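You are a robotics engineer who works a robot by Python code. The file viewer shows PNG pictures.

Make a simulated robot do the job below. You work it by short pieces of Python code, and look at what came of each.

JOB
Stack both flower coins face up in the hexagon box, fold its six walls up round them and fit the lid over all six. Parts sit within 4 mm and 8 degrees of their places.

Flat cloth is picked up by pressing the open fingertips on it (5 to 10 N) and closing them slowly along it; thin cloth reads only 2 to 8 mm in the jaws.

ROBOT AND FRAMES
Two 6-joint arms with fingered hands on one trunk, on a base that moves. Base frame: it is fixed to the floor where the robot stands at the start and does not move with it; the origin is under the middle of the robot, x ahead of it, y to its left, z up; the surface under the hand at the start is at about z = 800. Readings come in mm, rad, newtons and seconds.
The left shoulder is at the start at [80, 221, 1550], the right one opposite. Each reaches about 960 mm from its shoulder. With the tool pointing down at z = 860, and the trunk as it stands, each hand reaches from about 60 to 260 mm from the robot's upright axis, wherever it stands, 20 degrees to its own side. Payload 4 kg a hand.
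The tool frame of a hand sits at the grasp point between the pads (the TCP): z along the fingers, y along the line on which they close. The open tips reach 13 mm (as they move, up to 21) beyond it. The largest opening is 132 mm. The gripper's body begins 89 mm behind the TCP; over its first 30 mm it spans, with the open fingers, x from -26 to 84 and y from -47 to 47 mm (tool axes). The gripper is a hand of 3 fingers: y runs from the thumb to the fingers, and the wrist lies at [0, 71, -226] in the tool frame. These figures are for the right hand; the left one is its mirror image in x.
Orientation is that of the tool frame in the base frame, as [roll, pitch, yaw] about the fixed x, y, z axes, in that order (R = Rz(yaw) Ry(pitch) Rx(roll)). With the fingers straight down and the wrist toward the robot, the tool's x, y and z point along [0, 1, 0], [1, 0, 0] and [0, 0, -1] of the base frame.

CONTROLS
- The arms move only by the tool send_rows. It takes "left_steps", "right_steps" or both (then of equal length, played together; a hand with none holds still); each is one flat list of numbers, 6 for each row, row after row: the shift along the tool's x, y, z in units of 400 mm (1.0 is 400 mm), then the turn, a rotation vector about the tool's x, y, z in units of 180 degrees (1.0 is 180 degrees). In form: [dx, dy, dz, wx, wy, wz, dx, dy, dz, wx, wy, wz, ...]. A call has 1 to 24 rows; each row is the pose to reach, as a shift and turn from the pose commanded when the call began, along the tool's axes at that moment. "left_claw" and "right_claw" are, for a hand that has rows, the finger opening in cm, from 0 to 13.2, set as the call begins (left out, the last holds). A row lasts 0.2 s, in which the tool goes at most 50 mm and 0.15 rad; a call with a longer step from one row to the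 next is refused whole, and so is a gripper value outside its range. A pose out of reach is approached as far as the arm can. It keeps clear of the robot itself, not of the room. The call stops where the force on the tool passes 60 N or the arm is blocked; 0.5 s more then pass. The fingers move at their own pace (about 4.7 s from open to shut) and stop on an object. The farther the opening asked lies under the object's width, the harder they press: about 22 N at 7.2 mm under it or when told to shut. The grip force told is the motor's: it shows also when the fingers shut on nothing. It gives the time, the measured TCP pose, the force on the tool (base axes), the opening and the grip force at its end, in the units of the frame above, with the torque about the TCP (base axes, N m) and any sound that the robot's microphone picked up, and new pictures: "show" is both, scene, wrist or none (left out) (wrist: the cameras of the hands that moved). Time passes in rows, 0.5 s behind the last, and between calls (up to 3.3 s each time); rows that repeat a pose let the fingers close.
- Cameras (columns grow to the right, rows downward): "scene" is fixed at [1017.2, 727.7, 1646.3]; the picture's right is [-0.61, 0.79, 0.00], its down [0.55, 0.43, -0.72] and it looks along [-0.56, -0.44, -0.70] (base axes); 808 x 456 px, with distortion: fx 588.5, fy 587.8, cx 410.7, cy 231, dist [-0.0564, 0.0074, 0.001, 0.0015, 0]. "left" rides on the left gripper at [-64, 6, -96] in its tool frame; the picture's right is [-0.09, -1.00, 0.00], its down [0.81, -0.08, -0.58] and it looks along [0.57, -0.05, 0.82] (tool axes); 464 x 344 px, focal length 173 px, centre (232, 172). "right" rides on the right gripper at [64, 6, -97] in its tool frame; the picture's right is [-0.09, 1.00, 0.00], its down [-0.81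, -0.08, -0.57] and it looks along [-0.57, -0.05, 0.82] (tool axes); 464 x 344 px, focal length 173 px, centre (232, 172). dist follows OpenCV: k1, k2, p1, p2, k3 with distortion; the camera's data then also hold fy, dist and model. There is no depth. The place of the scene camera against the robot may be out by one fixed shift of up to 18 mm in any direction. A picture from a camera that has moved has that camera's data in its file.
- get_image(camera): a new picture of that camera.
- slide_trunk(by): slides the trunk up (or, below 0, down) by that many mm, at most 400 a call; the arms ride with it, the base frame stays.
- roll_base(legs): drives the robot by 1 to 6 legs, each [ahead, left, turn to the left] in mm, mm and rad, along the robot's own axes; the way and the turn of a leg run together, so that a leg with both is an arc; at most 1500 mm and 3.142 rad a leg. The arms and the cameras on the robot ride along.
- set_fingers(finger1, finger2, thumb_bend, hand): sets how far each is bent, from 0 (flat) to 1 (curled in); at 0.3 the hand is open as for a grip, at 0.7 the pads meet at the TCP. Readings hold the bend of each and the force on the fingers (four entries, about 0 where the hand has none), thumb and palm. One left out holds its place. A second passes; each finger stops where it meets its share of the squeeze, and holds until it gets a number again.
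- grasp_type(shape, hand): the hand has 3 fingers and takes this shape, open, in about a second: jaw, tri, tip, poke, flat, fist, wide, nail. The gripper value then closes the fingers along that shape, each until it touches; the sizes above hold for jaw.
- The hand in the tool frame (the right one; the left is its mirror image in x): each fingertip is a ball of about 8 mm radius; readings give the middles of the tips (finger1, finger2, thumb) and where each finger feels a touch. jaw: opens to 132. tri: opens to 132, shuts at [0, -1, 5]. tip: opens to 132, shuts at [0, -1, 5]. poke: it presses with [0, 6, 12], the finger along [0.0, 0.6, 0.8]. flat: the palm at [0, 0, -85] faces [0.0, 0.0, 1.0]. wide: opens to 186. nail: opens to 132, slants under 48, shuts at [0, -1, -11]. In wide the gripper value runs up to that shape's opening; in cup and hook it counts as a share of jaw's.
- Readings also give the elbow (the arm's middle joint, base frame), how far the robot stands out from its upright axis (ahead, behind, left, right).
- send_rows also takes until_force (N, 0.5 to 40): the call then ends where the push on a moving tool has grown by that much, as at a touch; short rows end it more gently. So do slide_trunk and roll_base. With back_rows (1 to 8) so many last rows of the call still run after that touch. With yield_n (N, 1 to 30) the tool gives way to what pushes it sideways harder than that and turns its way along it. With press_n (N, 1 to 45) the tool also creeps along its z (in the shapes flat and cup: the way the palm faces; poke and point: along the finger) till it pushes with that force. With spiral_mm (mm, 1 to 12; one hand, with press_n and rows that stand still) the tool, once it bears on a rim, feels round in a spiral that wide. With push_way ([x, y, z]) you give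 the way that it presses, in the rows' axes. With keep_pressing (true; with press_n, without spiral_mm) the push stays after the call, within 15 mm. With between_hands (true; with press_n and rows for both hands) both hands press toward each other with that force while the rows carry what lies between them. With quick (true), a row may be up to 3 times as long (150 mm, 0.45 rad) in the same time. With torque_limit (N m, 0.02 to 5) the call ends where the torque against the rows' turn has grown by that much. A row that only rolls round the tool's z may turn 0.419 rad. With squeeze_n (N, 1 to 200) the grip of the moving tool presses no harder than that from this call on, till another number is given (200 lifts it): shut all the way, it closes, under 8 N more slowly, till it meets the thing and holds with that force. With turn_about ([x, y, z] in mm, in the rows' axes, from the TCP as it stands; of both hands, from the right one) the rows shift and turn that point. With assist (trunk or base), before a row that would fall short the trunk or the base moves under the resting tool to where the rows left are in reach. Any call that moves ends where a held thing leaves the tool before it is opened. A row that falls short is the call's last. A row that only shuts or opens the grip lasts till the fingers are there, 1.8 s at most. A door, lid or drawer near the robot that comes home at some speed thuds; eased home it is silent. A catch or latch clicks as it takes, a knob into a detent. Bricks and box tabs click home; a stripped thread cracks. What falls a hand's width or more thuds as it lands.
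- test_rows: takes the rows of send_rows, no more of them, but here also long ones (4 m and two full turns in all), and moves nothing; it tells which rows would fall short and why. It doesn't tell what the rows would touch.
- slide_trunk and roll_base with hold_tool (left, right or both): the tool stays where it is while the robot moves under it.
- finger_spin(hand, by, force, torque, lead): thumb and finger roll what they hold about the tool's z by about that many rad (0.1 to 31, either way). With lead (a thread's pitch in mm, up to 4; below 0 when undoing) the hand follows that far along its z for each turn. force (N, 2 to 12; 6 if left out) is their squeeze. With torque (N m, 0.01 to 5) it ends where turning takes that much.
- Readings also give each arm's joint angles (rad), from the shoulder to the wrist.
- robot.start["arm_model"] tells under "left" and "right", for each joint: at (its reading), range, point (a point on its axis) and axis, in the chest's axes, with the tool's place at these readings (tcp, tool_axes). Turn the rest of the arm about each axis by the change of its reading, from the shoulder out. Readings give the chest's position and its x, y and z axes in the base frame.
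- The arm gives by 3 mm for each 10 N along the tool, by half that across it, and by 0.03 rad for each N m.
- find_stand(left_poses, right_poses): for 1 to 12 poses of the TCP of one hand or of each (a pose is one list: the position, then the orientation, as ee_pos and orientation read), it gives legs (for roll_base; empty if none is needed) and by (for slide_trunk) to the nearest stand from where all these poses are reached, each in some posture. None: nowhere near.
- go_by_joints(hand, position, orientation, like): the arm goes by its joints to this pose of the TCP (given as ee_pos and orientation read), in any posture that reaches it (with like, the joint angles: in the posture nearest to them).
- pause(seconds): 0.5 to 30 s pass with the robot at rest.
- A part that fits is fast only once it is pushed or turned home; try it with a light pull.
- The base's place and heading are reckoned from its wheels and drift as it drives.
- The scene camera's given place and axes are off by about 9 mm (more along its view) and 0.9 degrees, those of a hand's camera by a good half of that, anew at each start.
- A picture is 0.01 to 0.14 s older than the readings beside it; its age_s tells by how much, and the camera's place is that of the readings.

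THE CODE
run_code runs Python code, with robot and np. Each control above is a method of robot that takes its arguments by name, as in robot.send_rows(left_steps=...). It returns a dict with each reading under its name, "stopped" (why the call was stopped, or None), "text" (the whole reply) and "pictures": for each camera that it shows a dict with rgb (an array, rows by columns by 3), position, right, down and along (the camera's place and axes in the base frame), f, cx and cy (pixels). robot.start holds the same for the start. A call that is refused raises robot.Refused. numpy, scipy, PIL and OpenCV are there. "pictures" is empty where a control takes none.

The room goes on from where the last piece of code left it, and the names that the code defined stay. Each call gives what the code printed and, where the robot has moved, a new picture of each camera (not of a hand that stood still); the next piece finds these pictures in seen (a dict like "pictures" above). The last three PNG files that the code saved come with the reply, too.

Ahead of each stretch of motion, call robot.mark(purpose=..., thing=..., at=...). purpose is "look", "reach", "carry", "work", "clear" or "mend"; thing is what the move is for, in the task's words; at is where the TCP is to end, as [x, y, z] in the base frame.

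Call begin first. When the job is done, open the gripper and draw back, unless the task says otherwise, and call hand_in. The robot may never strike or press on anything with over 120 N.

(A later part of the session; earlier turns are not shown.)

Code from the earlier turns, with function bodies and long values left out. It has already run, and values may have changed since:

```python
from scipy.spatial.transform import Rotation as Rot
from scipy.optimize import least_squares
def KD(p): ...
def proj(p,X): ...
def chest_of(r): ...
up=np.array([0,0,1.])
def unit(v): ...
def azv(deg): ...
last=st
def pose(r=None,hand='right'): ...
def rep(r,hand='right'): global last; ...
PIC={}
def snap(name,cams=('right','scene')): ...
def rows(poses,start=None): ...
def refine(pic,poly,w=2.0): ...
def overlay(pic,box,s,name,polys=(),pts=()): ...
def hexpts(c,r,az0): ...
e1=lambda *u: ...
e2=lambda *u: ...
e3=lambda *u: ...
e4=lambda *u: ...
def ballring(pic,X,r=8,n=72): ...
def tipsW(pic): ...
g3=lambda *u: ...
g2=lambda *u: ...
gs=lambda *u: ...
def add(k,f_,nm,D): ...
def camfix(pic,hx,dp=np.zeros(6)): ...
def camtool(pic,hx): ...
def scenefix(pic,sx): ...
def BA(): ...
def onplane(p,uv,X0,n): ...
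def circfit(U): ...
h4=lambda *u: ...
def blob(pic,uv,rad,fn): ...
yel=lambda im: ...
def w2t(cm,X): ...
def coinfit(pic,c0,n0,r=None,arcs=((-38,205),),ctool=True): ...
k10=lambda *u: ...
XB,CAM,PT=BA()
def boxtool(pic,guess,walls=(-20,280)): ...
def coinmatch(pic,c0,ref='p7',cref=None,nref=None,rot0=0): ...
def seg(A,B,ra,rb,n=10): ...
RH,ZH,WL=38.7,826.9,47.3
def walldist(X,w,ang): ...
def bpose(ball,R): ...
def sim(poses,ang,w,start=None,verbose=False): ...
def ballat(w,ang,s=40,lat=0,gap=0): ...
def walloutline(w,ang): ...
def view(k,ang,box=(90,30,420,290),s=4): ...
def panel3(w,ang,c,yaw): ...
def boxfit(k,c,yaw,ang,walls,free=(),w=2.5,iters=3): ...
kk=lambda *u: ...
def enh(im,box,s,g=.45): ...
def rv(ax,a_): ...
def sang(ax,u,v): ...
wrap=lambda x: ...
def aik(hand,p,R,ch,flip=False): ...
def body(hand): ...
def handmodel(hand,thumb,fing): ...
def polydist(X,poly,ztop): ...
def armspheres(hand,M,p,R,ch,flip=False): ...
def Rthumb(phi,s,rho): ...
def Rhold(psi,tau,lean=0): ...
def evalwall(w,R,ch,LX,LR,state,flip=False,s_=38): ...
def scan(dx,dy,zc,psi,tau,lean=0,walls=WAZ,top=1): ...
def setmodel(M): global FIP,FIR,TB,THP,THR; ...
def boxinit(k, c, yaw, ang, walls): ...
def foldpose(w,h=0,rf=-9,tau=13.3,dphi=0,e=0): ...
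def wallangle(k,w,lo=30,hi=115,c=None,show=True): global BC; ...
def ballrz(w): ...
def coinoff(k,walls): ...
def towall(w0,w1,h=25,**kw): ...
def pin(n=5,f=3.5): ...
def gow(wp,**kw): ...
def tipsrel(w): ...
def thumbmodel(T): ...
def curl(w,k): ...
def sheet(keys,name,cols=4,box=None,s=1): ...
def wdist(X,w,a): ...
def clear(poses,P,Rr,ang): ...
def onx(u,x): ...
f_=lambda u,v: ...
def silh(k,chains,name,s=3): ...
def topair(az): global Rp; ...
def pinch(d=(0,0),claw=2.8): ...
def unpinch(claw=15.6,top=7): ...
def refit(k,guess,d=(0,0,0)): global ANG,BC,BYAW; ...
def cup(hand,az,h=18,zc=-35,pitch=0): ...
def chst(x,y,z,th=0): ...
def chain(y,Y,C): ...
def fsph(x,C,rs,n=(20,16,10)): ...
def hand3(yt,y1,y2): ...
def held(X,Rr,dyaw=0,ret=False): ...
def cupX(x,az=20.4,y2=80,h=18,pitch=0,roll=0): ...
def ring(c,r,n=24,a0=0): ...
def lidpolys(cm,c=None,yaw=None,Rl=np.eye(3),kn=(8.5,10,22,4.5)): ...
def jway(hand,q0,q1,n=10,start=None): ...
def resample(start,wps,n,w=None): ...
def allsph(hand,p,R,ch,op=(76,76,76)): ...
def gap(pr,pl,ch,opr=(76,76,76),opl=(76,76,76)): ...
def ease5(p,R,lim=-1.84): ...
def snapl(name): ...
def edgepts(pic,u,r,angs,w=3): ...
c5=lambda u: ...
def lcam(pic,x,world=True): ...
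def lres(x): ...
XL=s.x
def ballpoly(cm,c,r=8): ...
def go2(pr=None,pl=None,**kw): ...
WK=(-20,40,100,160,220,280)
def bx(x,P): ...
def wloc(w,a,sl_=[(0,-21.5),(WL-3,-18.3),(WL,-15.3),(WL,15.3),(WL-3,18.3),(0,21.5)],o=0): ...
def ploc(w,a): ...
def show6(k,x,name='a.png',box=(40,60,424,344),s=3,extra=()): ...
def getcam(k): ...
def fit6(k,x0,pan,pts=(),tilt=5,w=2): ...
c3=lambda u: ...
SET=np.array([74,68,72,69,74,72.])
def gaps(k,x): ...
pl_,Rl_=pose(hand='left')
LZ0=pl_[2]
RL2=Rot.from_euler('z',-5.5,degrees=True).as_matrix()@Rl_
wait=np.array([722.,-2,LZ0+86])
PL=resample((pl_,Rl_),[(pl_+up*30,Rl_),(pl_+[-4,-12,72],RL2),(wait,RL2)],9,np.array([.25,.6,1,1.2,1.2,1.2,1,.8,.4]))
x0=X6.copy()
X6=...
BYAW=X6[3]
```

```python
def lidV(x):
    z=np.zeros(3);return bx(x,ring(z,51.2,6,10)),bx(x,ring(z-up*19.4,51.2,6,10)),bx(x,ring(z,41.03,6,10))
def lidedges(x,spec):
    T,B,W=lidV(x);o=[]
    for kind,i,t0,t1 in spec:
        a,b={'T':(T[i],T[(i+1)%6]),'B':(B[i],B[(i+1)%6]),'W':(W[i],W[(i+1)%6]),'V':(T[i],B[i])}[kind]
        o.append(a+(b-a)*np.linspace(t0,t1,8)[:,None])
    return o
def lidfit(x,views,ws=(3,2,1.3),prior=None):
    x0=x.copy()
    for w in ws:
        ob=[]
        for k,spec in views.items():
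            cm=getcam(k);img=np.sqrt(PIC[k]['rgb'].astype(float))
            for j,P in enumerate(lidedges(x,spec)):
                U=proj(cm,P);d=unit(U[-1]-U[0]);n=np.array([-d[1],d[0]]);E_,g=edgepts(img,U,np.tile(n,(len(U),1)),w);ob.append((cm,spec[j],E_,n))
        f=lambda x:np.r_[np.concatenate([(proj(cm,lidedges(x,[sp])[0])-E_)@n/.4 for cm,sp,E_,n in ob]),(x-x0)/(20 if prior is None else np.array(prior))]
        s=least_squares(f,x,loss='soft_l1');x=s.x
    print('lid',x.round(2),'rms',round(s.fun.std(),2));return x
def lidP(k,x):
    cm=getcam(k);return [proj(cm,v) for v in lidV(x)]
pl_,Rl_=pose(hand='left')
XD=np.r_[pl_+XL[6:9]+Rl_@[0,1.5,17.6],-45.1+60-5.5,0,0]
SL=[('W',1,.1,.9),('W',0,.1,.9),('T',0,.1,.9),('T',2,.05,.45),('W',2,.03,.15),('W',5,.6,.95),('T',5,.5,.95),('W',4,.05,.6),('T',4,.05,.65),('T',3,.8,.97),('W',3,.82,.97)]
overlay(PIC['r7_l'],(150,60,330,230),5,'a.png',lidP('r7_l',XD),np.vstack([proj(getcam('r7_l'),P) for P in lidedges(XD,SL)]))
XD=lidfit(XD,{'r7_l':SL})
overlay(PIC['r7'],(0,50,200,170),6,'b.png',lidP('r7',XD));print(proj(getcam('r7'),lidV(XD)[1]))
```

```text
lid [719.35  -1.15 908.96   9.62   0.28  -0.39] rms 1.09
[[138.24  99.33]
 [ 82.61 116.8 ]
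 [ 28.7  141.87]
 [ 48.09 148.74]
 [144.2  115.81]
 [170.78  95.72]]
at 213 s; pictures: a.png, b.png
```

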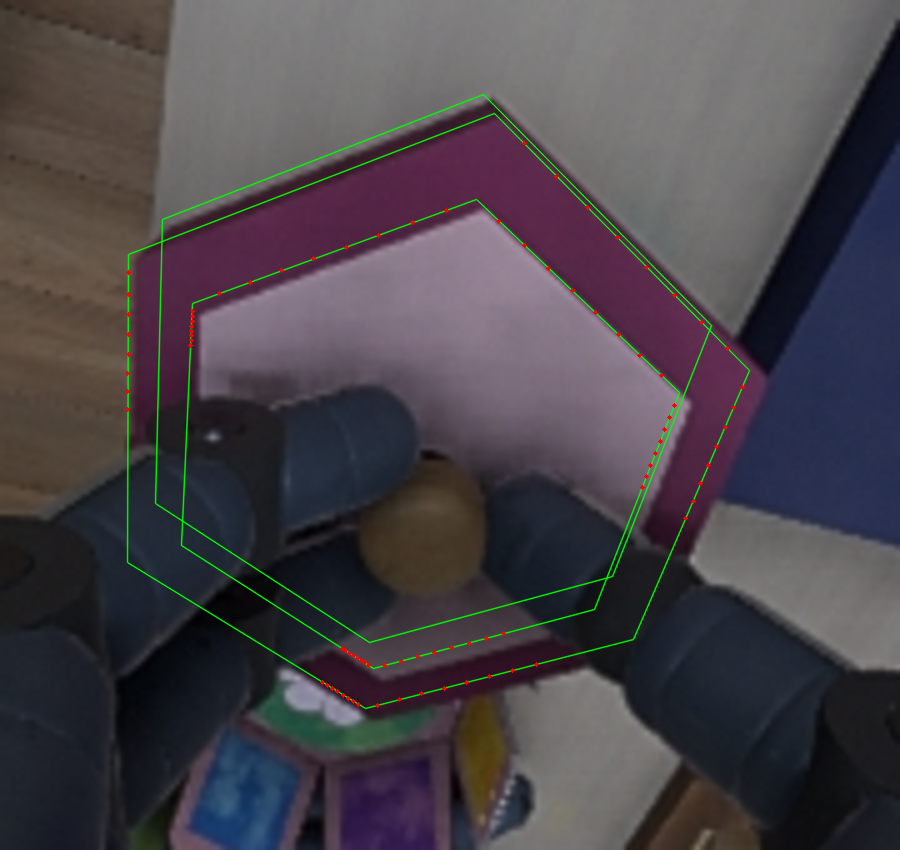

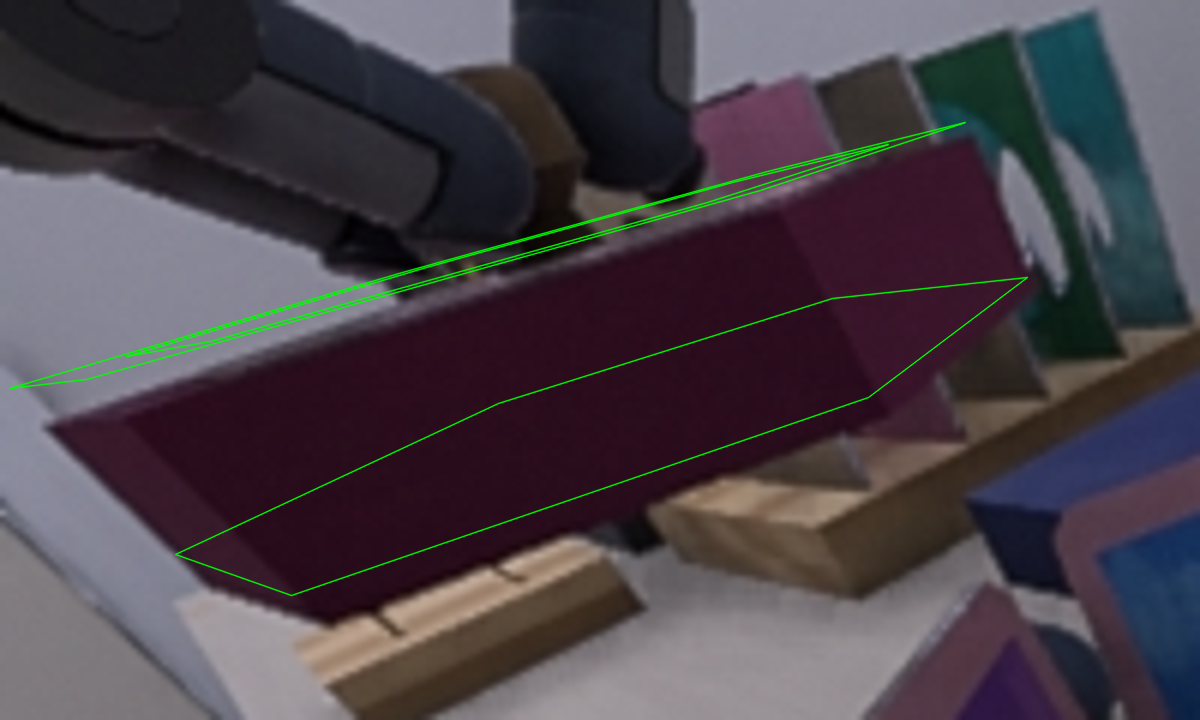

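```python
c6=lambda u:(np.array(u,float)+.5)/6-.5+[0,50]
def lidpts(k,x,pts):
    cm=getcam(k);x0=x.copy()
    def f(x):
        V=dict(zip('TBW',lidV(x)));return np.r_[np.concatenate([(proj(cm,V[a][i])[0]-u)/.5 for a,i,u in pts]),(x-x0)/[5,5,5,2,2,2]]
    s=least_squares(f,x,loss='soft_l1');print('lid',s.x.round(2),round(s.fun.std(),2));return s.x
XD=lidpts('r7',XD,[(a,i,c6(u)) for a,i,u in [('T',2,(47,428)),('T',3,(127,421)),('T',4,(781,211)),('T',5,(973,137)),('B',2,(212,584)),('B',3,(335,623)),('B',4,(886,417)),('B',5,(1034,288))]])
overlay(PIC['r7'],(0,50,200,170),6,'b.png',lidP('r7',XD))
LOFF=XD[:3]-pl_;print('lid top centre - left TCP',LOFF)
BC=X6[:3].copy();n40=azv(40+BYAW)
def lidgap(c,op=(45,46,75),yaw=None):
    """least distance from the lid (top centre c, level) to the right hand"""
    p,R=pose();P,Rr=hand3(*op);B,Br=body('right');P=np.vstack([P,B[:4],[[72,6,-104]]]);Rr=np.r_[Rr+.5,Br[:4]-3,15]
    X=P@R.T+p-c;N=np.array([azv(40+(XD[3] if yaw is None else yaw)+60*i) for i in range(6)]);dr=np.maximum((X@N.T).max(1)-44.3,0);dz=np.maximum(np.maximum(X[:,2],-19.4-X[:,2]),0)
    g=np.hypot(dr,dz)-Rr;return round(g.min(),1),int(g.argmin())
for r_ in (62,50,44,40):
    c=BC+n40*(r_+44.3)+up*(39.5+19.4);print(r_,c,lidgap(c),lidgap(c,(36,36,75)),aik('left',c-LOFF,RL2,chest_of(last))[1])
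```

```text
lid [719.37  -1.43 906.01  10.    -0.79  -1.3 ] 0.56
lid top centre - left TCP [ -0.73  -0.13 -16.89]
62 [768.51 -31.25 886.22] (np.float64(10.0), 45) (np.float64(13.9), 45) 0.2534012425462743
50 [760.5  -40.18 886.22] (np.float64(5.4), 45) (np.float64(6.8), 45) 0.2681641829573016
44 [756.49 -44.64 886.22] (np.float64(4.8), 45) (np.float64(5.7), 43) 0.27477428887945166
40 [753.82 -47.62 886.22] (np.float64(4.7), 44) (np.float64(5.5), 42) 0.2788943048934266
at 213 s; pictures: b.png
```

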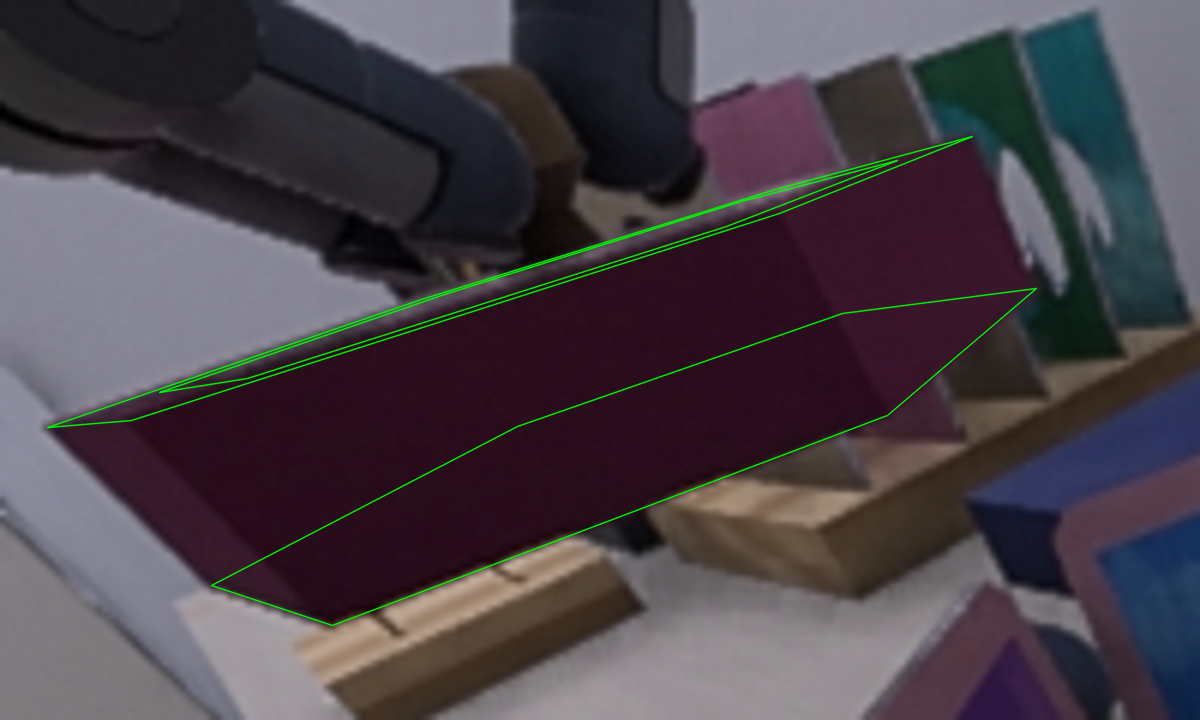

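```python
pl_,Rl_=pose(hand='left')
RL3=Rot.from_rotvec(np.radians([.5,.9,-1.7])).as_matrix()@Rl_
tgt=BC+n40*(61+44.3)+up*(39+19.4)-LOFF
robot.mark(purpose='work',thing='the blue wall that leans out, nudged in with the lid',at=[float(v) for v in tgt-n40*18])
PL=resample((pl_,Rl_),[(tgt+[-12,18,12],RL3),(tgt,RL3)],6)
go2(None,PL)
snap('s1');snapl('s1');pl_,Rl_=pose(hand='left');XD=np.r_[pl_+LOFF,8.3,0,0]
show6('s1',X6,box=(60,50,340,250),s=4,extra=lidP('s1',XD)[:2])
```

```text
load 0.26
t 214.8 stopped None | p [768.  -34.4 903.4] z [-0.02  0.01 -1.  ] y [-0.99  0.12  0.02] | F [-0.1, -0.3, 0.2] T [0.01, 0.02, 0.02] | open 10.7 grip 6.4
   q [-0.6, 0.927, 0.0, 0.768, -0.339, -1.098, -2.604] tips [[-12.3, 10.8, 5.3], [12.4, 11.0, 4.5], [0.5, -13.8, 2.8]] ff [2.5, 2.5, 0.0, 0.1, 4.9, 0.0] bend [0.69, 0.68, 0.66] chest [72.0, 129.3, 1320.2]
   extra {'left_touch': [[-6.3, 6.7, 4.8], [7.1, 6.9, 5.1], [0.2, -7.6, 4.1]], "left joints allow a turn about the tool's z of": [0.175, -0.524]}
at 215 s; pictures: scene, left, a.png
```

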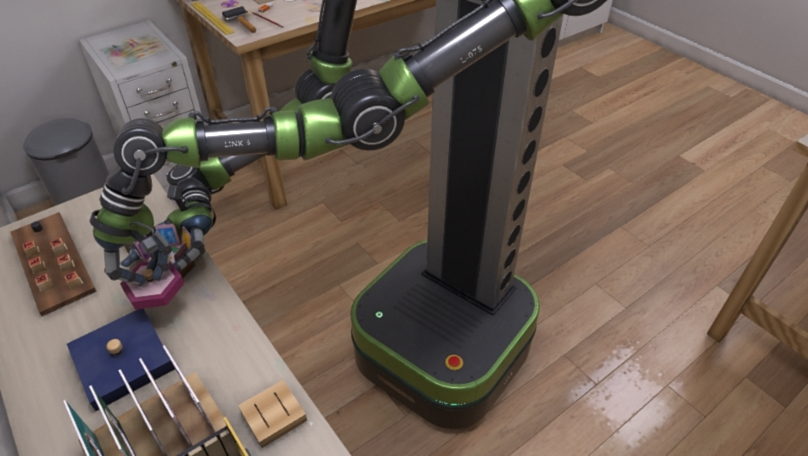

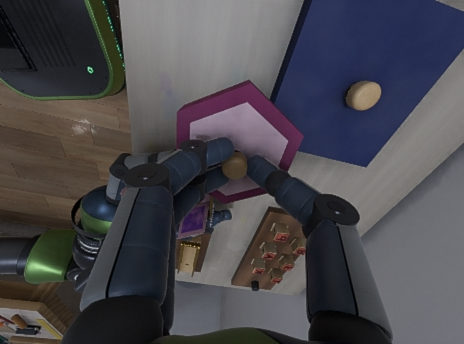

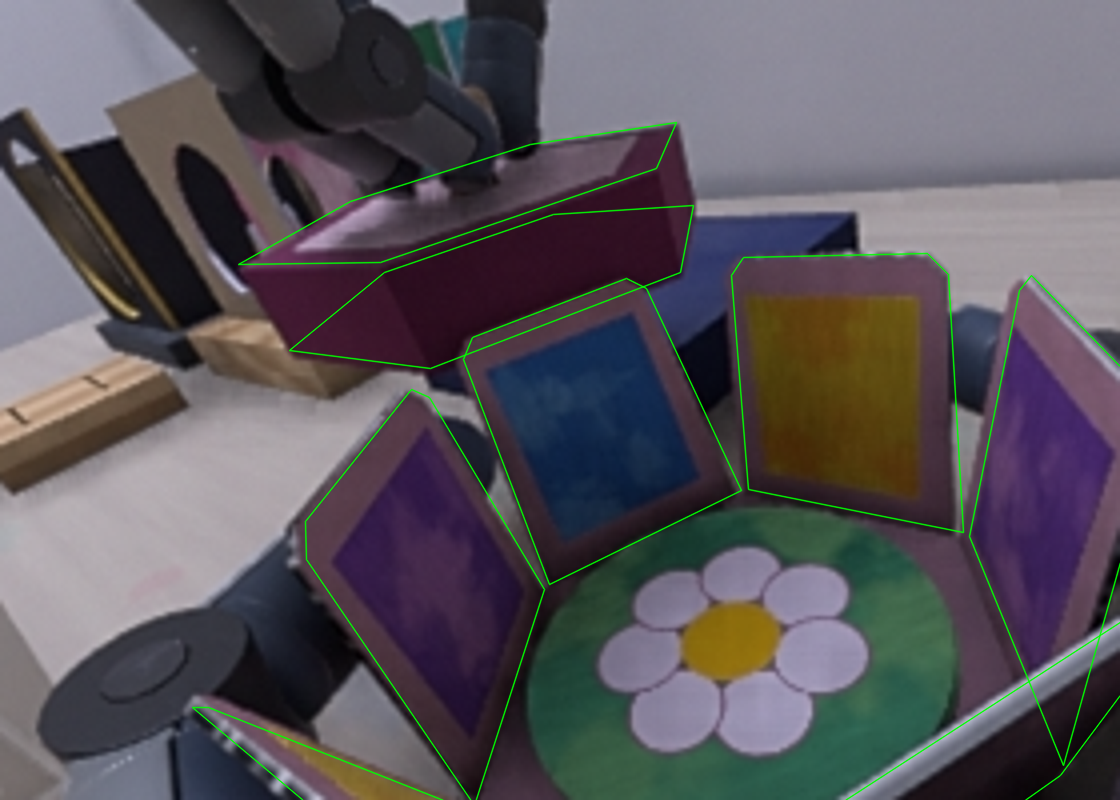

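```python
pl_,Rl_=pose(hand='left');r0=(pl_+LOFF-BC)@n40-44.3;print(r0)
PL=resample((pl_,Rl_),[(pl_-n40*(r0-40.5)+up*1,Rl_)],5)
go2(None,PL)
snap('s2');snapl('s2');pl_,Rl_=pose(hand='left');XD=np.r_[pl_+LOFF,8.3,0,0];rep(last)
show6('s2',X6,extra=lidP('s2',XD)[:2])
```

```text
58.73066789046739
load 0.09
t 216.1 stopped None | p [756.4 -48.1 902.7] z [-0.01  0.01 -1.  ] y [-0.99  0.12  0.02] | F [-0.1, 0.5, -1.4] T [-0.02, 0.01, 0.02] | open 10.7 grip 5.9
   q [-0.625, 0.92, 0.0, 0.784, -0.353, -1.112, -2.581] tips [[-12.3, 10.8, 5.3], [12.4, 11.0, 4.5], [0.5, -13.8, 2.8]] ff [2.4, 2.5, 0.0, 0.1, 5.0, 0.0] bend [0.69, 0.68, 0.66] chest [71.9, 129.1, 1320.2]
   extra {'left_touch': [[-6.8, 7.4, 5.6], [7.3, 7.5, 5.1], [0.0, -7.9, 3.5]], "left joints allow a turn about the tool's z of": [0.349, -0.524]}
t 216.1 stopped None | p [720.7 -99.2 847.8] z [ 0.93  0.37 -0.  ] y [ 0.36 -0.92 -0.12] | F [-0.5, -1.1, -1.2] T [0.02, -0.01, 0.0] | open 76.2 grip 0.5
   q [0.377, 0.143, 0.0, 1.204, 1.67, -1.47, -0.143] tips [[12.7, 45.5, 5.3], [-12.4, 74.7, 4.1], [-0.5, -46.2, 4.2]] ff [0.2, 0.0, 0.1, 0.0, 0.3, 0.0] bend [0.48, 0.29, 0.48] chest [71.9, 129.1, 1320.2]
   extra {'left_touch': [[-6.8, 7.4, 5.6], [7.3, 7.5, 5.1], [0.0, -7.9, 3.5]], "left joints allow a turn about the tool's z of": [0.349, -0.524]}
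at 216 s; pictures: scene, left, a.png
```

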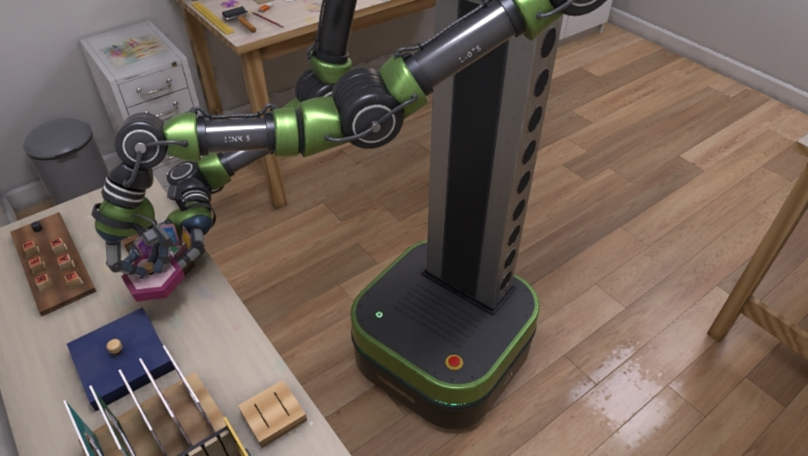

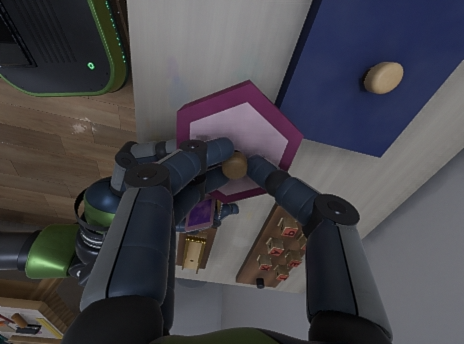

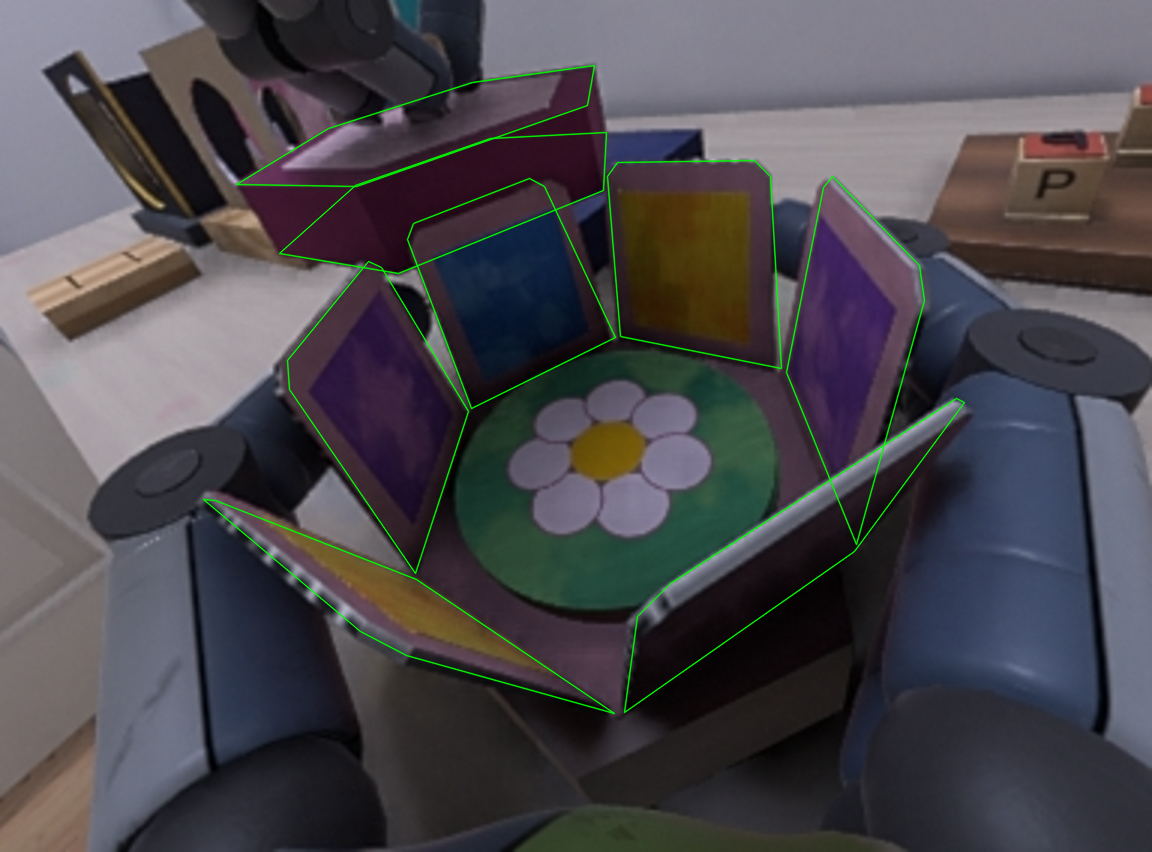

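```python
robot.mark(purpose='work',thing='all six walls of the hexagon box',at=[float(v) for v in pose()[0]])
rep(robot.set_fingers(finger1=0.56,thumb_bend=0.555,hand='right'))
if last['right_fingertips'][0][1]>35 or last['right_fingertips'][2][1]<-36: rep(robot.pause(seconds=1.0))
snap('s3');snapl('s3')
show6('s3',X6)
```

```text
t 217.5 stopped None | p [720.7 -99.3 847.9] z [ 0.93  0.37 -0.  ] y [ 0.36 -0.92 -0.12] | F [0.8, -0.4, 0.8] T [0.02, -0.03, 0.01] | open 55.0 grip 0.9
   q [0.377, 0.143, 0.0, 1.204, 1.67, -1.47, -0.143] tips [[11.8, 35.6, 4.5], [-12.4, 74.7, 4.1], [0.5, -33.6, 5.1]] ff [0.9, 0.0, 0.0, 0.0, 0.6, 0.0] bend [0.53, 0.29, 0.56] chest [71.9, 129.1, 1320.2]
   extra {'left_mean force': [-0.19, 0.11, -0.26], 'left_touch': [[-6.2, 7.4, 5.2], [7.3, 6.7, 4.2], [-0.5, -7.8, 3.7]], 'right_mean force': [0.1, -0.01, 0.48], 'right_touch': [[9.8, 40.8, -13.5], None, [-0.1, -27.3, -1.9]]}
t 218.6 stopped None | p [720.8 -99.1 847.9] z [ 0.93  0.37 -0.  ] y [ 0.36 -0.92 -0.12] | F [-0.3, 0.5, 0.0] T [0.01, 0.0, -0.02] | open 51.2 grip 4.1
   q [0.377, 0.143, 0.0, 1.204, 1.67, -1.468, -0.143] tips [[11.8, 32.7, 4.4], [-12.4, 74.7, 4.1], [0.1, -33.8, 4.3]] ff [3.3, 0.1, 0.0, 0.1, 3.8, 0.1] bend [0.56, 0.29, 0.55] chest [72.0, 129.2, 1320.2]
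   extra {'left_mean force': [0.02, -0.3, -0.2], 'left_touch': [[-7.0, 6.5, 5.6], [7.2, 6.8, 5.5], [0.2, -8.0, 4.4]], 'right_mean force': [0.17, -0.05, 0.05], 'right_touch': [[10.2, 39.9, -14.0], None, [0.0, -30.0, -3.8]]}
at 219 s; pictures: scene, right, a.png
```

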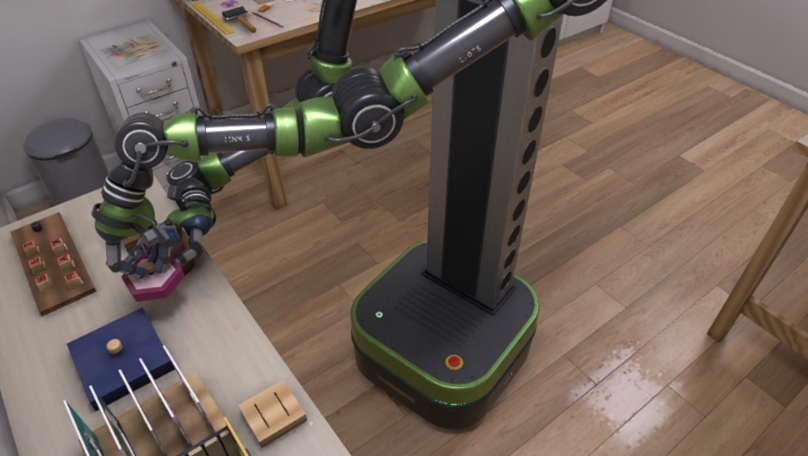

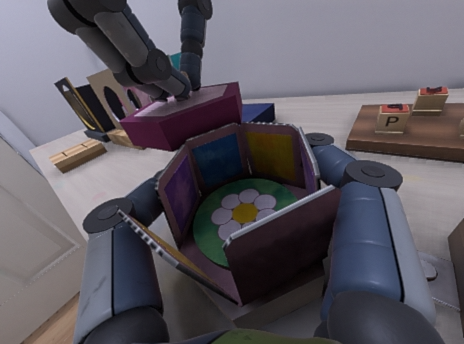

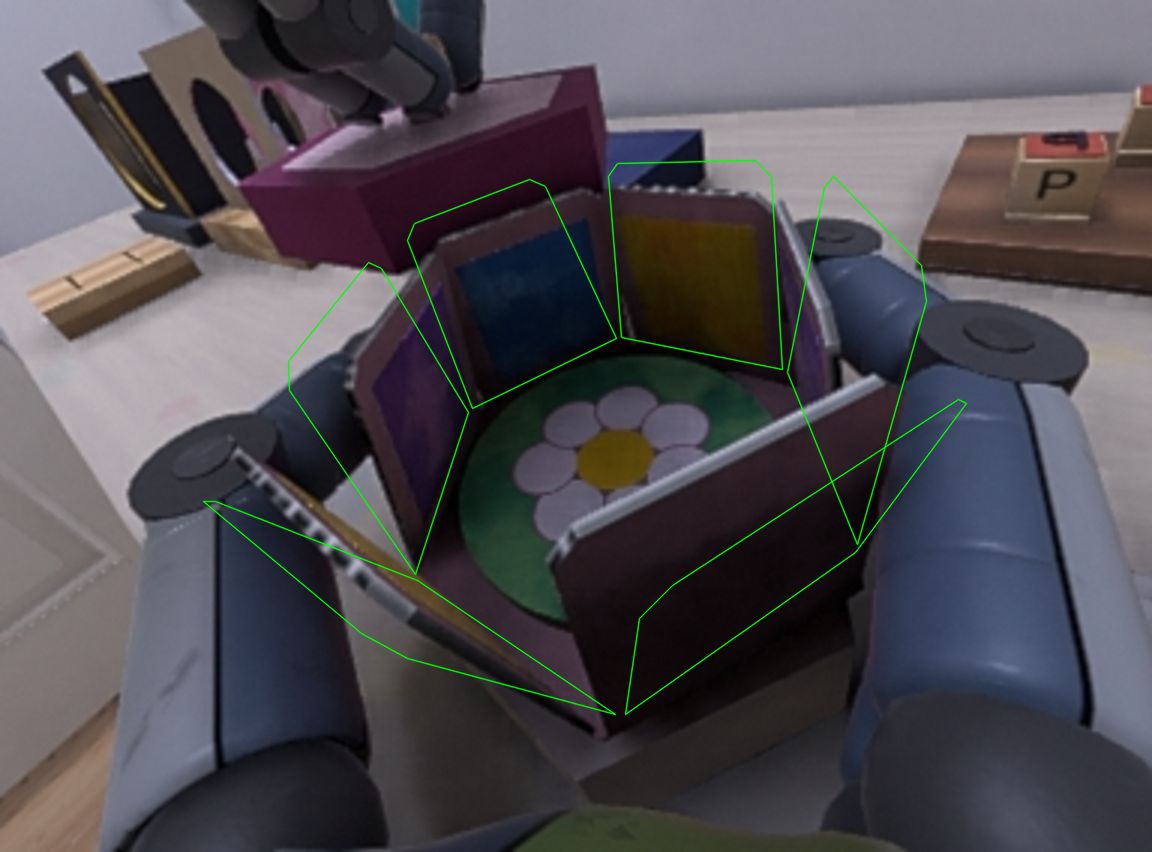

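```python
x0=X6.copy();x0[6:]=[98,99,97,79,88,98];x0[:2]-=2*azv(20)[:2]
tp=lambda w,a,b:[(w,WL,15.3,0,c3(a)),(w,WL,-15.3,0,c3(b))]
X6=fit6('s3',x0,{40:c3([(456,264),(588,218),(602,325),(487,378)]),-20:c3([(617,217),(755,226),(760,348),(635,325)])},
  [(160,0,22,0,c3((603,740)))]+tp(40,(441,240),(585,189))+tp(-20,(618,186),(758,194))+tp(280,(783,203),(826,300))+tp(100,(355,358),(429,259))+tp(160,(365,583),(233,450))+tp(220,(878,380),(575,527)))
gaps('s3',X6);show6('s3',X6)
def tipsW(x): return [bx(x,wloc(w,x[6+i],[(WL-8,-18.7),(WL-3,-18.3),(WL,-15.3),(WL,15.3),(WL-3,18.3),(WL-8,18.7)],.8)) for i,w in enumerate(WK)]
from scipy.optimize import linprog
def enclose(x,yaw):
    P=np.vstack(tipsW(x))[:,:2];N=np.array([azv(w+yaw)[:2] for w in WK]);h=(P@N.T).max(0)
    s=linprog([0,0,1],A_ub=np.c_[-N,-np.ones(6)],b_ub=-h,bounds=[(None,None)]*3);a=s.x[2]
    from scipy.optimize import minimize
    c=minimize(lambda c:np.exp((h-N@c-a)/.7).sum(),s.x[:2]).x
    return c,h-N@c
for yaw in X6[3]+np.array([-6,-3,0,3,6]): print(round(yaw,1),*enclose(X6,yaw))
print([round(t[2:4,2].mean(),1) for t in tipsW(X6)])
```

```text
box [ 695.  -111.7  827.6    3.5] tilt [ 0.3 -0.1] walls [ 98.7  98.8 101.2  80.3  87.   97.5] rms 3.34 in tool [-19.9   4.6 -28.6]
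-20: -2.6 (A38 s27 l-20) | 40: -1.0 (T43 s24 l20) | 100: -0.2 (T43 s24 l-20) | 160: -0.7 (T14 s29 l-19) | 220: -0.7 (A11 s29 l19) | 280: -2.7 (A38 s28 l20)
-2.5 [ 687.75 -111.65] [42.01 40.74 34.66 42.11 38.01 40.72]
0.5 [ 687.69 -111.76] [41.3  39.77 36.15 41.37 37.37 39.75]
3.5 [ 687.67 -111.82] [40.48 38.64 37.54 40.52 36.83 38.72]
6.5 [ 688.   -111.13] [41.34 38.57 38.21 41.34 38.57 38.21]
9.5 [ 688.13 -111.27] [42.06 39.14 39.53 42.05 39.61 38.98]
[np.float64(873.8), np.float64(874.0), np.float64(873.7), np.float64(873.4), np.float64(873.9), np.float64(873.8)]
at 219 s; pictures: a.png
```

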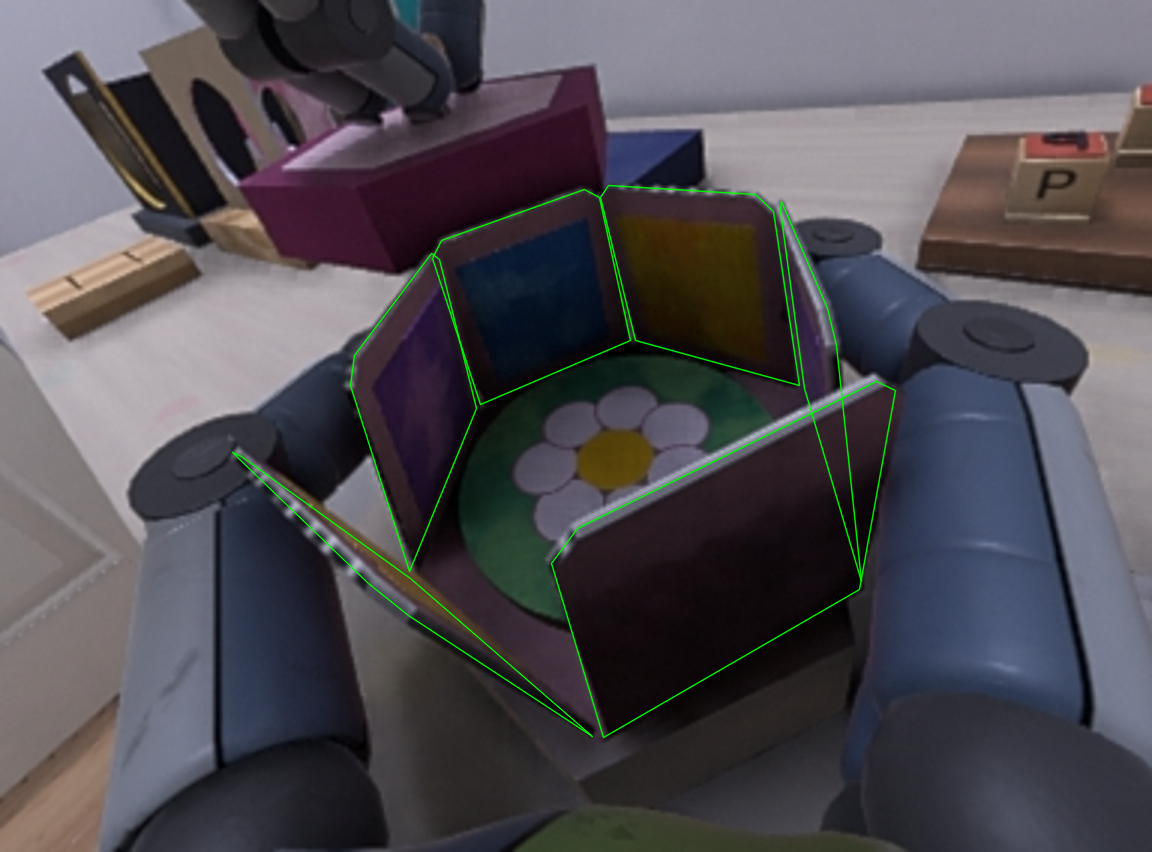

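```python
pl_,Rl_=pose(hand='left')
XD=lidpts('s3',np.r_[pl_+LOFF,8.3,0,0],[(a,i,c3(u)) for a,i,u in [('T',2,(239,185)),('T',3,(355,186)),('T',4,(590,106)),('T',5,(596,66)),('B',2,(281,253)),('B',3,(398,272))]])
def lidR(x): return (Rot.from_rotvec(np.radians([x[4],x[5],0]))*Rot.from_euler('z',x[3],degrees=True)).as_matrix()
def setgrip(x):
    global GP,GR
    p,R=pose(hand='left');GP=R.T@(x[:3]-p);GR=R.T@lidR(x)
def lidnow():
    p,R=pose(hand='left');Rd=R@GR;n=Rd[:,2];rv_=np.cross(up,n);rv_=rv_/max(np.linalg.norm(rv_),1e-9)*np.arccos(min(1,n[2]))
    Rz=Rot.from_rotvec(-rv_).as_matrix()@Rd;return np.r_[p+R@GP,np.degrees(np.arctan2(Rz[1,0],Rz[0,0])),np.degrees(rv_[:2])]
def lidx(cxy,zb,yaw,tilt=0,taz=165):
    """lid pose from the centre of its lower rim; low side toward taz"""
    t=np.cross(up,azv(taz))*tilt;x=np.r_[0,0,0,yaw,t[:2]];x[:3]=np.r_[cxy,zb]+lidR(x)@up*19.4;return x
def tcpfor(x): R=lidR(x)@GR.T;return x[:3]-R@GP,R
def margins(x,xb):
    Rd=lidR(x);N=np.array([azv(w) for w in WK]);o=[]
    for w,T in zip(WK,tipsW(xb)):
        L=(T[1:5]-x[:3])@Rd;o.append('%d: in %.1f/%.1f deep %.1f..%.1f'%(w,42.5-(L[1:3]@N.T).max(),42.5-(L@N.T).max(),L[1:3,2].min()+19.4,L[1:3,2].max()+19.4))
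    p,R=pose();t=last['right_fingertips'];P,Rr=hand3(-t[2][1],t[0][1],t[1][1]);X=(P@R.T+p-x[:3])@Rd
    g=np.hypot(np.maximum((X@N.T).max(1)-44.3,0),np.maximum(np.maximum(X[:,2],-19.4-X[:,2]),0))-Rr;B=(lidV(x)[1]-p)@R
    print(' | '.join(o));print('    finger gap %.1f'%g.min(),'vertex in tool',B[B[:,2].argmin()].round(1))
setgrip(XD);print(GP,XB[:3])
xa=lidx([686.6,-110.8],882,3.5,5);xb_=lidx([686.6,-110.8],873,3.5,5);xc=lidx([692,-112],872.5,3.5,4);xd=lidx([692.5,-112],868.5,3.5,0)
for x in (xa,xb_,xc,xd): margins(x,X6);print('    hands',gap(pose(),tcpfor(x),chest_of(last),(34,33,75),(14,11,11)),aik('left',*tcpfor(x),chest_of(last))[:2])
x1=lidnow();x1[2]+=12;x1[:2]-=2*n40[:2];x2=lidx([720,-78],884,6,2)
PL=resample((pl_,Rl_),[tcpfor(x) for x in (x1,x2,xa)],10)
print(robot.test_rows(left_steps=rows(PL+[tcpfor(x) for x in (xb_,xc,xd)],(pl_,Rl_)))['text'])
```

```text
lid [755.94 -48.62 885.55   7.75  -0.33   0.36] 0.51
[ 0.82  0.11 17.15] [-0.7  -1.46 -2.27]
-20: in 2.8/2.6 deep -11.7..-11.6 | 40: in 5.4/3.2 deep -11.3..-9.0 | 100: in 9.3/6.5 deep -8.9..-6.7 | 160: in 2.7/2.7 deep -5.2..-5.1 | 220: in 5.4/3.2 deep -8.1..-5.7 | 280: in 5.2/2.7 deep -11.4..-9.2
    finger gap 13.2 vertex in tool [ 28.7 -12.1 -86.7]
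    hands 14.2 (array([-0.78,  0.78,  0.  ,  1.07, -0.43, -1.2 , -2.54]), np.float64(0.4602386012053046))
-20: in 2.0/1.8 deep -2.8..-2.6 | 40: in 5.0/2.4 deep -2.4..-0.0 | 100: in 8.9/6.1 deep 0.1..2.3 | 160: in 3.5/3.5 deep 3.7..3.9 | 220: in 5.2/2.8 deep 0.9..3.2 | 280: in 4.4/1.9 deep -2.5..-0.2
    finger gap 4.2 vertex in tool [ 19.8 -11.1 -86.7]
    hands 12.4 (array([-0.78,  0.78,  0.  ,  1.05, -0.43, -1.18, -2.53]), np.float64(0.4703334353502342))
-20: in 7.4/7.2 deep -1.2..-1.0 | 40: in 8.1/7.7 deep -0.8..1.1 | 100: in 11.9/9.1 deep 1.1..2.8 | 160: in -2.1/-2.1 deep 3.9..4.1 | 220: in 2.7/2.7 deep 1.8..3.7 | 280: in 8.5/7.3 deep -0.9..0.8
    finger gap 5.3 vertex in tool [ 20.5  -8.1 -82.2]
    hands 14.8 (array([-0.77,  0.81,  0.  ,  0.99, -0.42, -1.17, -2.53]), np.float64(0.4687120678117873))
-20: in 7.9/7.5 deep 5.2..5.4 | 40: in 8.5/8.0 deep 5.5..5.5 | 100: in 12.3/9.4 deep 5.1..5.2 | 160: in -2.7/-2.7 deep 4.8..5.0 | 220: in 2.3/2.3 deep 5.3..5.4 | 280: in 8.7/7.6 deep 5.2..5.3
    finger gap 4.1 vertex in tool [ 19.6  -7.8 -81.8]
    hands 16.4 (array([-0.75,  0.87,  0.  ,  0.87, -0.38, -1.17, -2.54]), np.float64(0.3496691956263862))
load 0.23
every row is in reach
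left fingertips at the last pose, as now bent (base frame): [[685.0, -97.0, 901.0], [680.0, -121.0, 901.0], [707.0, -114.0, 903.0]]
at 219 s; pictures: scene
```

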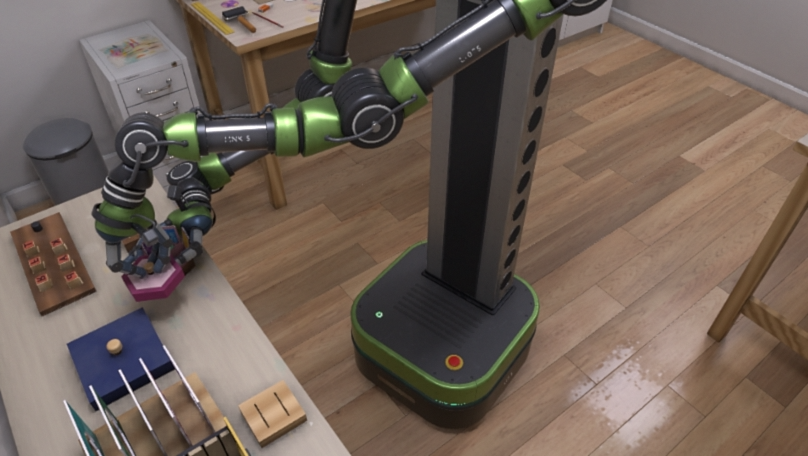

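```python
robot.mark(purpose='carry',thing='the lid',at=[float(v) for v in tcpfor(xd)[0]])
x1[2]+=2
PL=resample((pl_,Rl_),[tcpfor(x) for x in (x1,x2,xa)],10,np.array([.5,.8,1.1,1.3,1.3,1.3,1.1,.9,.6,.3]))
go2(None,PL)
snap('t1');snapl('t1');XD=lidnow();print(XD);margins(XD,X6)
show6('t1',X6,box=(0,0,464,344),s=3,extra=lidP('t1',XD));show6('t1_s',X6,'b.png',(110,190,230,300),8,extra=lidP('t1_s',XD)[:2])
```

```text
load 0.3
t 221.2 stopped None | p [ 685.3 -108.9  919.1] z [ 0.07 -0.01 -1.  ] y [-0.98  0.2  -0.07] | F [-0.1, 0.2, -0.8] T [0.0, -0.02, 0.04] | open 10.7 grip 5.7
   q [-0.775, 0.782, 0.0, 1.073, -0.426, -1.21, -2.545] tips [[-12.3, 10.8, 5.3], [12.4, 11.0, 4.5], [0.5, -13.8, 2.8]] ff [2.4, 2.5, 0.0, 0.1, 4.9, 0.0] bend [0.69, 0.68, 0.66] chest [72.3, 128.6, 1320.8]
   extra {'left_touch': [[-6.6, 6.7, 4.7], [7.2, 7.8, 5.3], [0.6, -8.3, 3.3]], 'right_touch': [[9.9, 39.2, -14.0], None, [0.6, -27.5, -2.3]], "left joints allow a turn about the tool's z of": [0.349, -1.047]}
[ 686.22 -109.8   901.98    3.51   -1.37   -4.38]
-20: in 3.7/3.4 deep -12.1..-11.8 | 40: in 6.6/4.0 deep -11.6..-9.4 | 100: in 10.4/7.6 deep -9.3..-7.3 | 160: in 1.8/1.8 deep -6.1..-5.9 | 220: in 4.2/3.0 deep -8.8..-6.6 | 280: in 6.1/3.5 deep -11.8..-9.8
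    finger gap 14.0 vertex in tool [ 29.8 -12.3 -85.6]
at 221 s; pictures: scene, left, a.png, b.png
```

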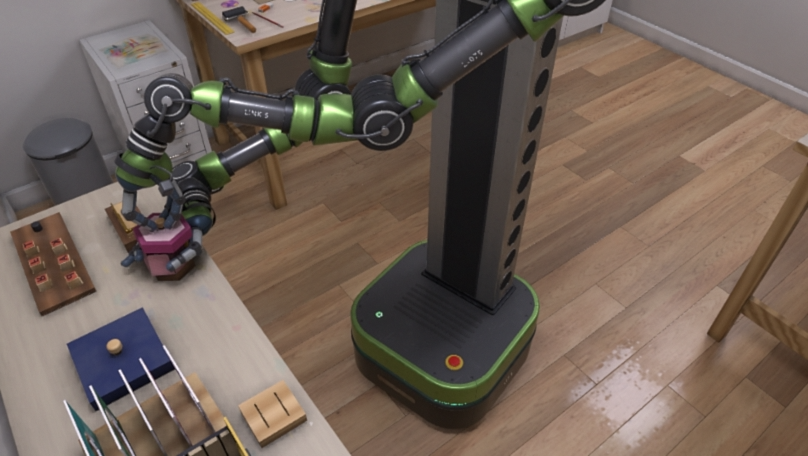

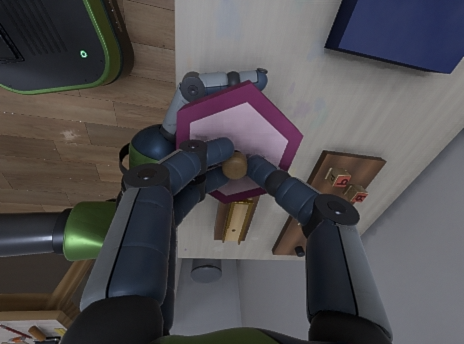

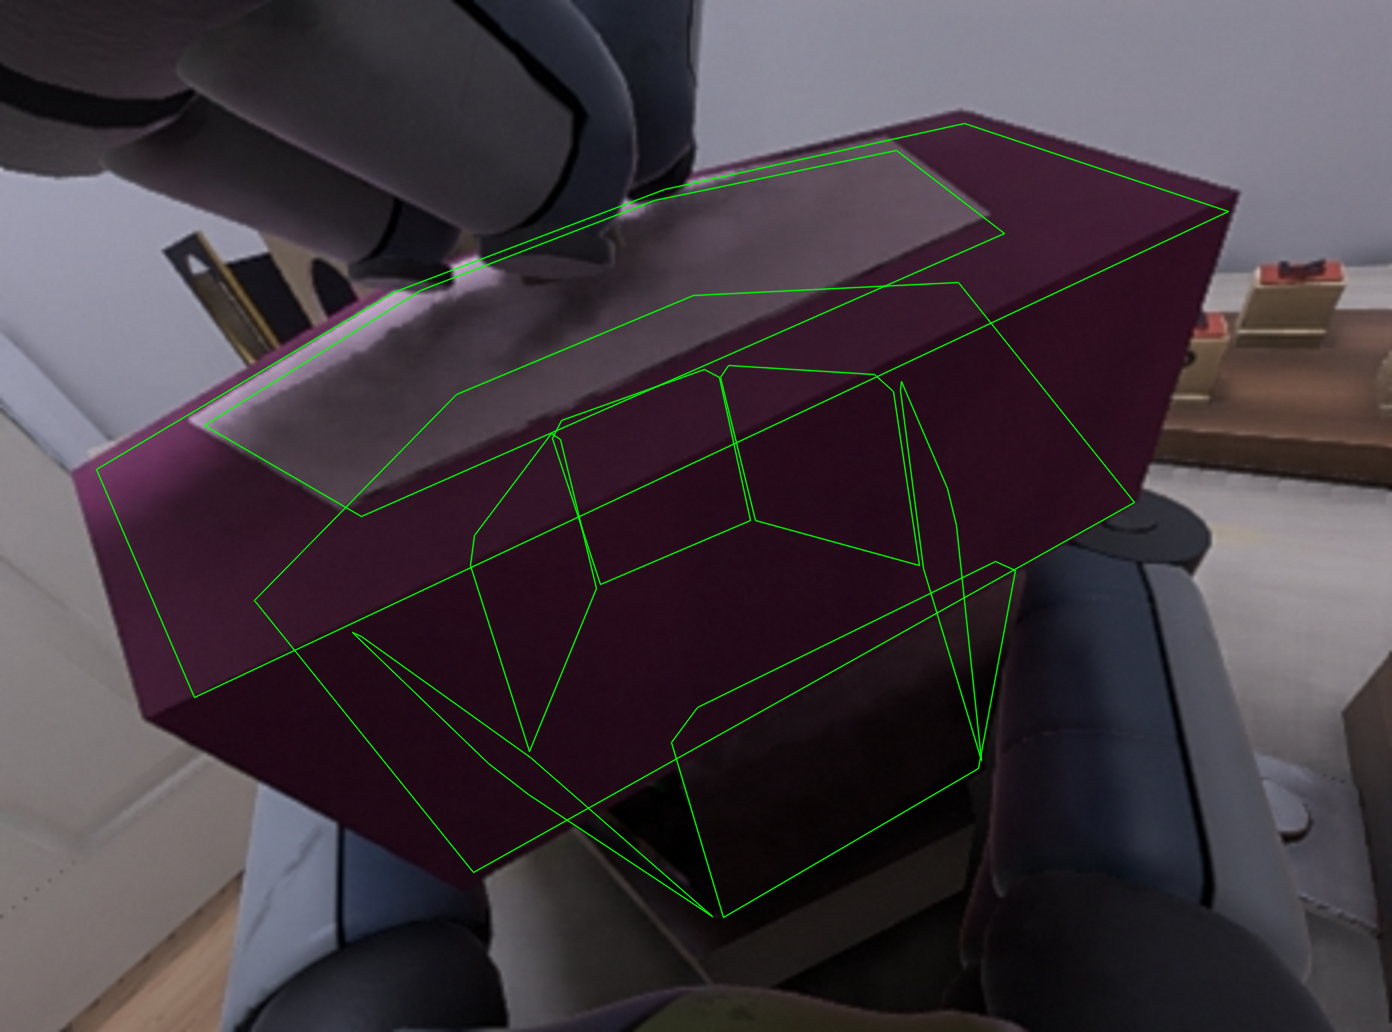

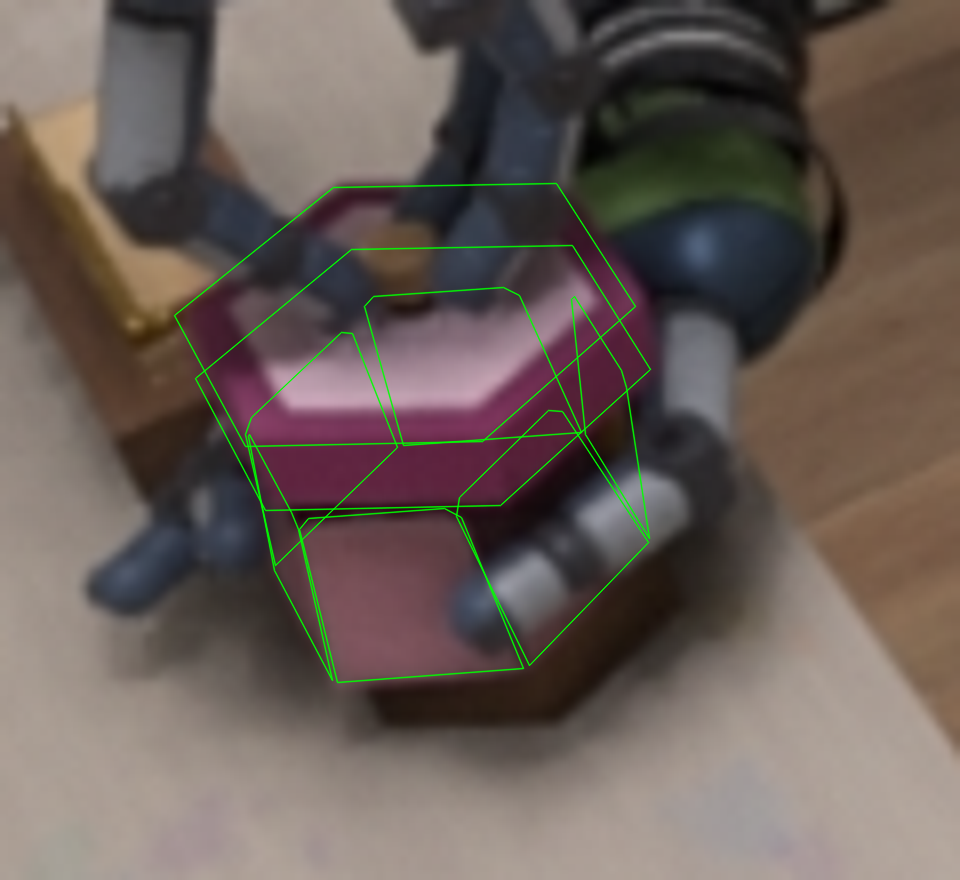

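```python
f3=lambda u:(np.array(u,float)+.5)/3-.5
XD=lidpts('t1',XD,[(a,i,f3(u)) for a,i,u in [('T',2,(71,470)),('T',3,(145,719)),('T',4,(1240,190)),('T',5,(963,110)),('B',3,(462,890)),('B',4,(1137,503)),('W',2,(189,419)),('W',3,(345,505)),('W',4,(990,213)),('W',5,(888,138))]])
margins(XD,X6);setgrip(XD);print(GP)
show6('t1',X6,box=(0,0,464,344),s=3,extra=lidP('t1',XD))
```

```text
lid [ 684.95 -109.6   903.05    3.87   -1.49   -4.9 ] 3.58
-20: in 2.7/2.5 deep -13.6..-13.4 | 40: in 5.6/3.0 deep -13.1..-10.6 | 100: in 9.7/7.0 deep -10.5..-8.3 | 160: in 2.6/2.6 deep -6.9..-6.7 | 220: in 4.7/2.8 deep -9.9..-7.5 | 280: in 5.3/2.8 deep -13.3..-11.1
    finger gap 14.7 vertex in tool [ 30.4 -12.6 -86.5]
[ 0.87  1.32 15.99]
at 221 s; pictures: a.png
```

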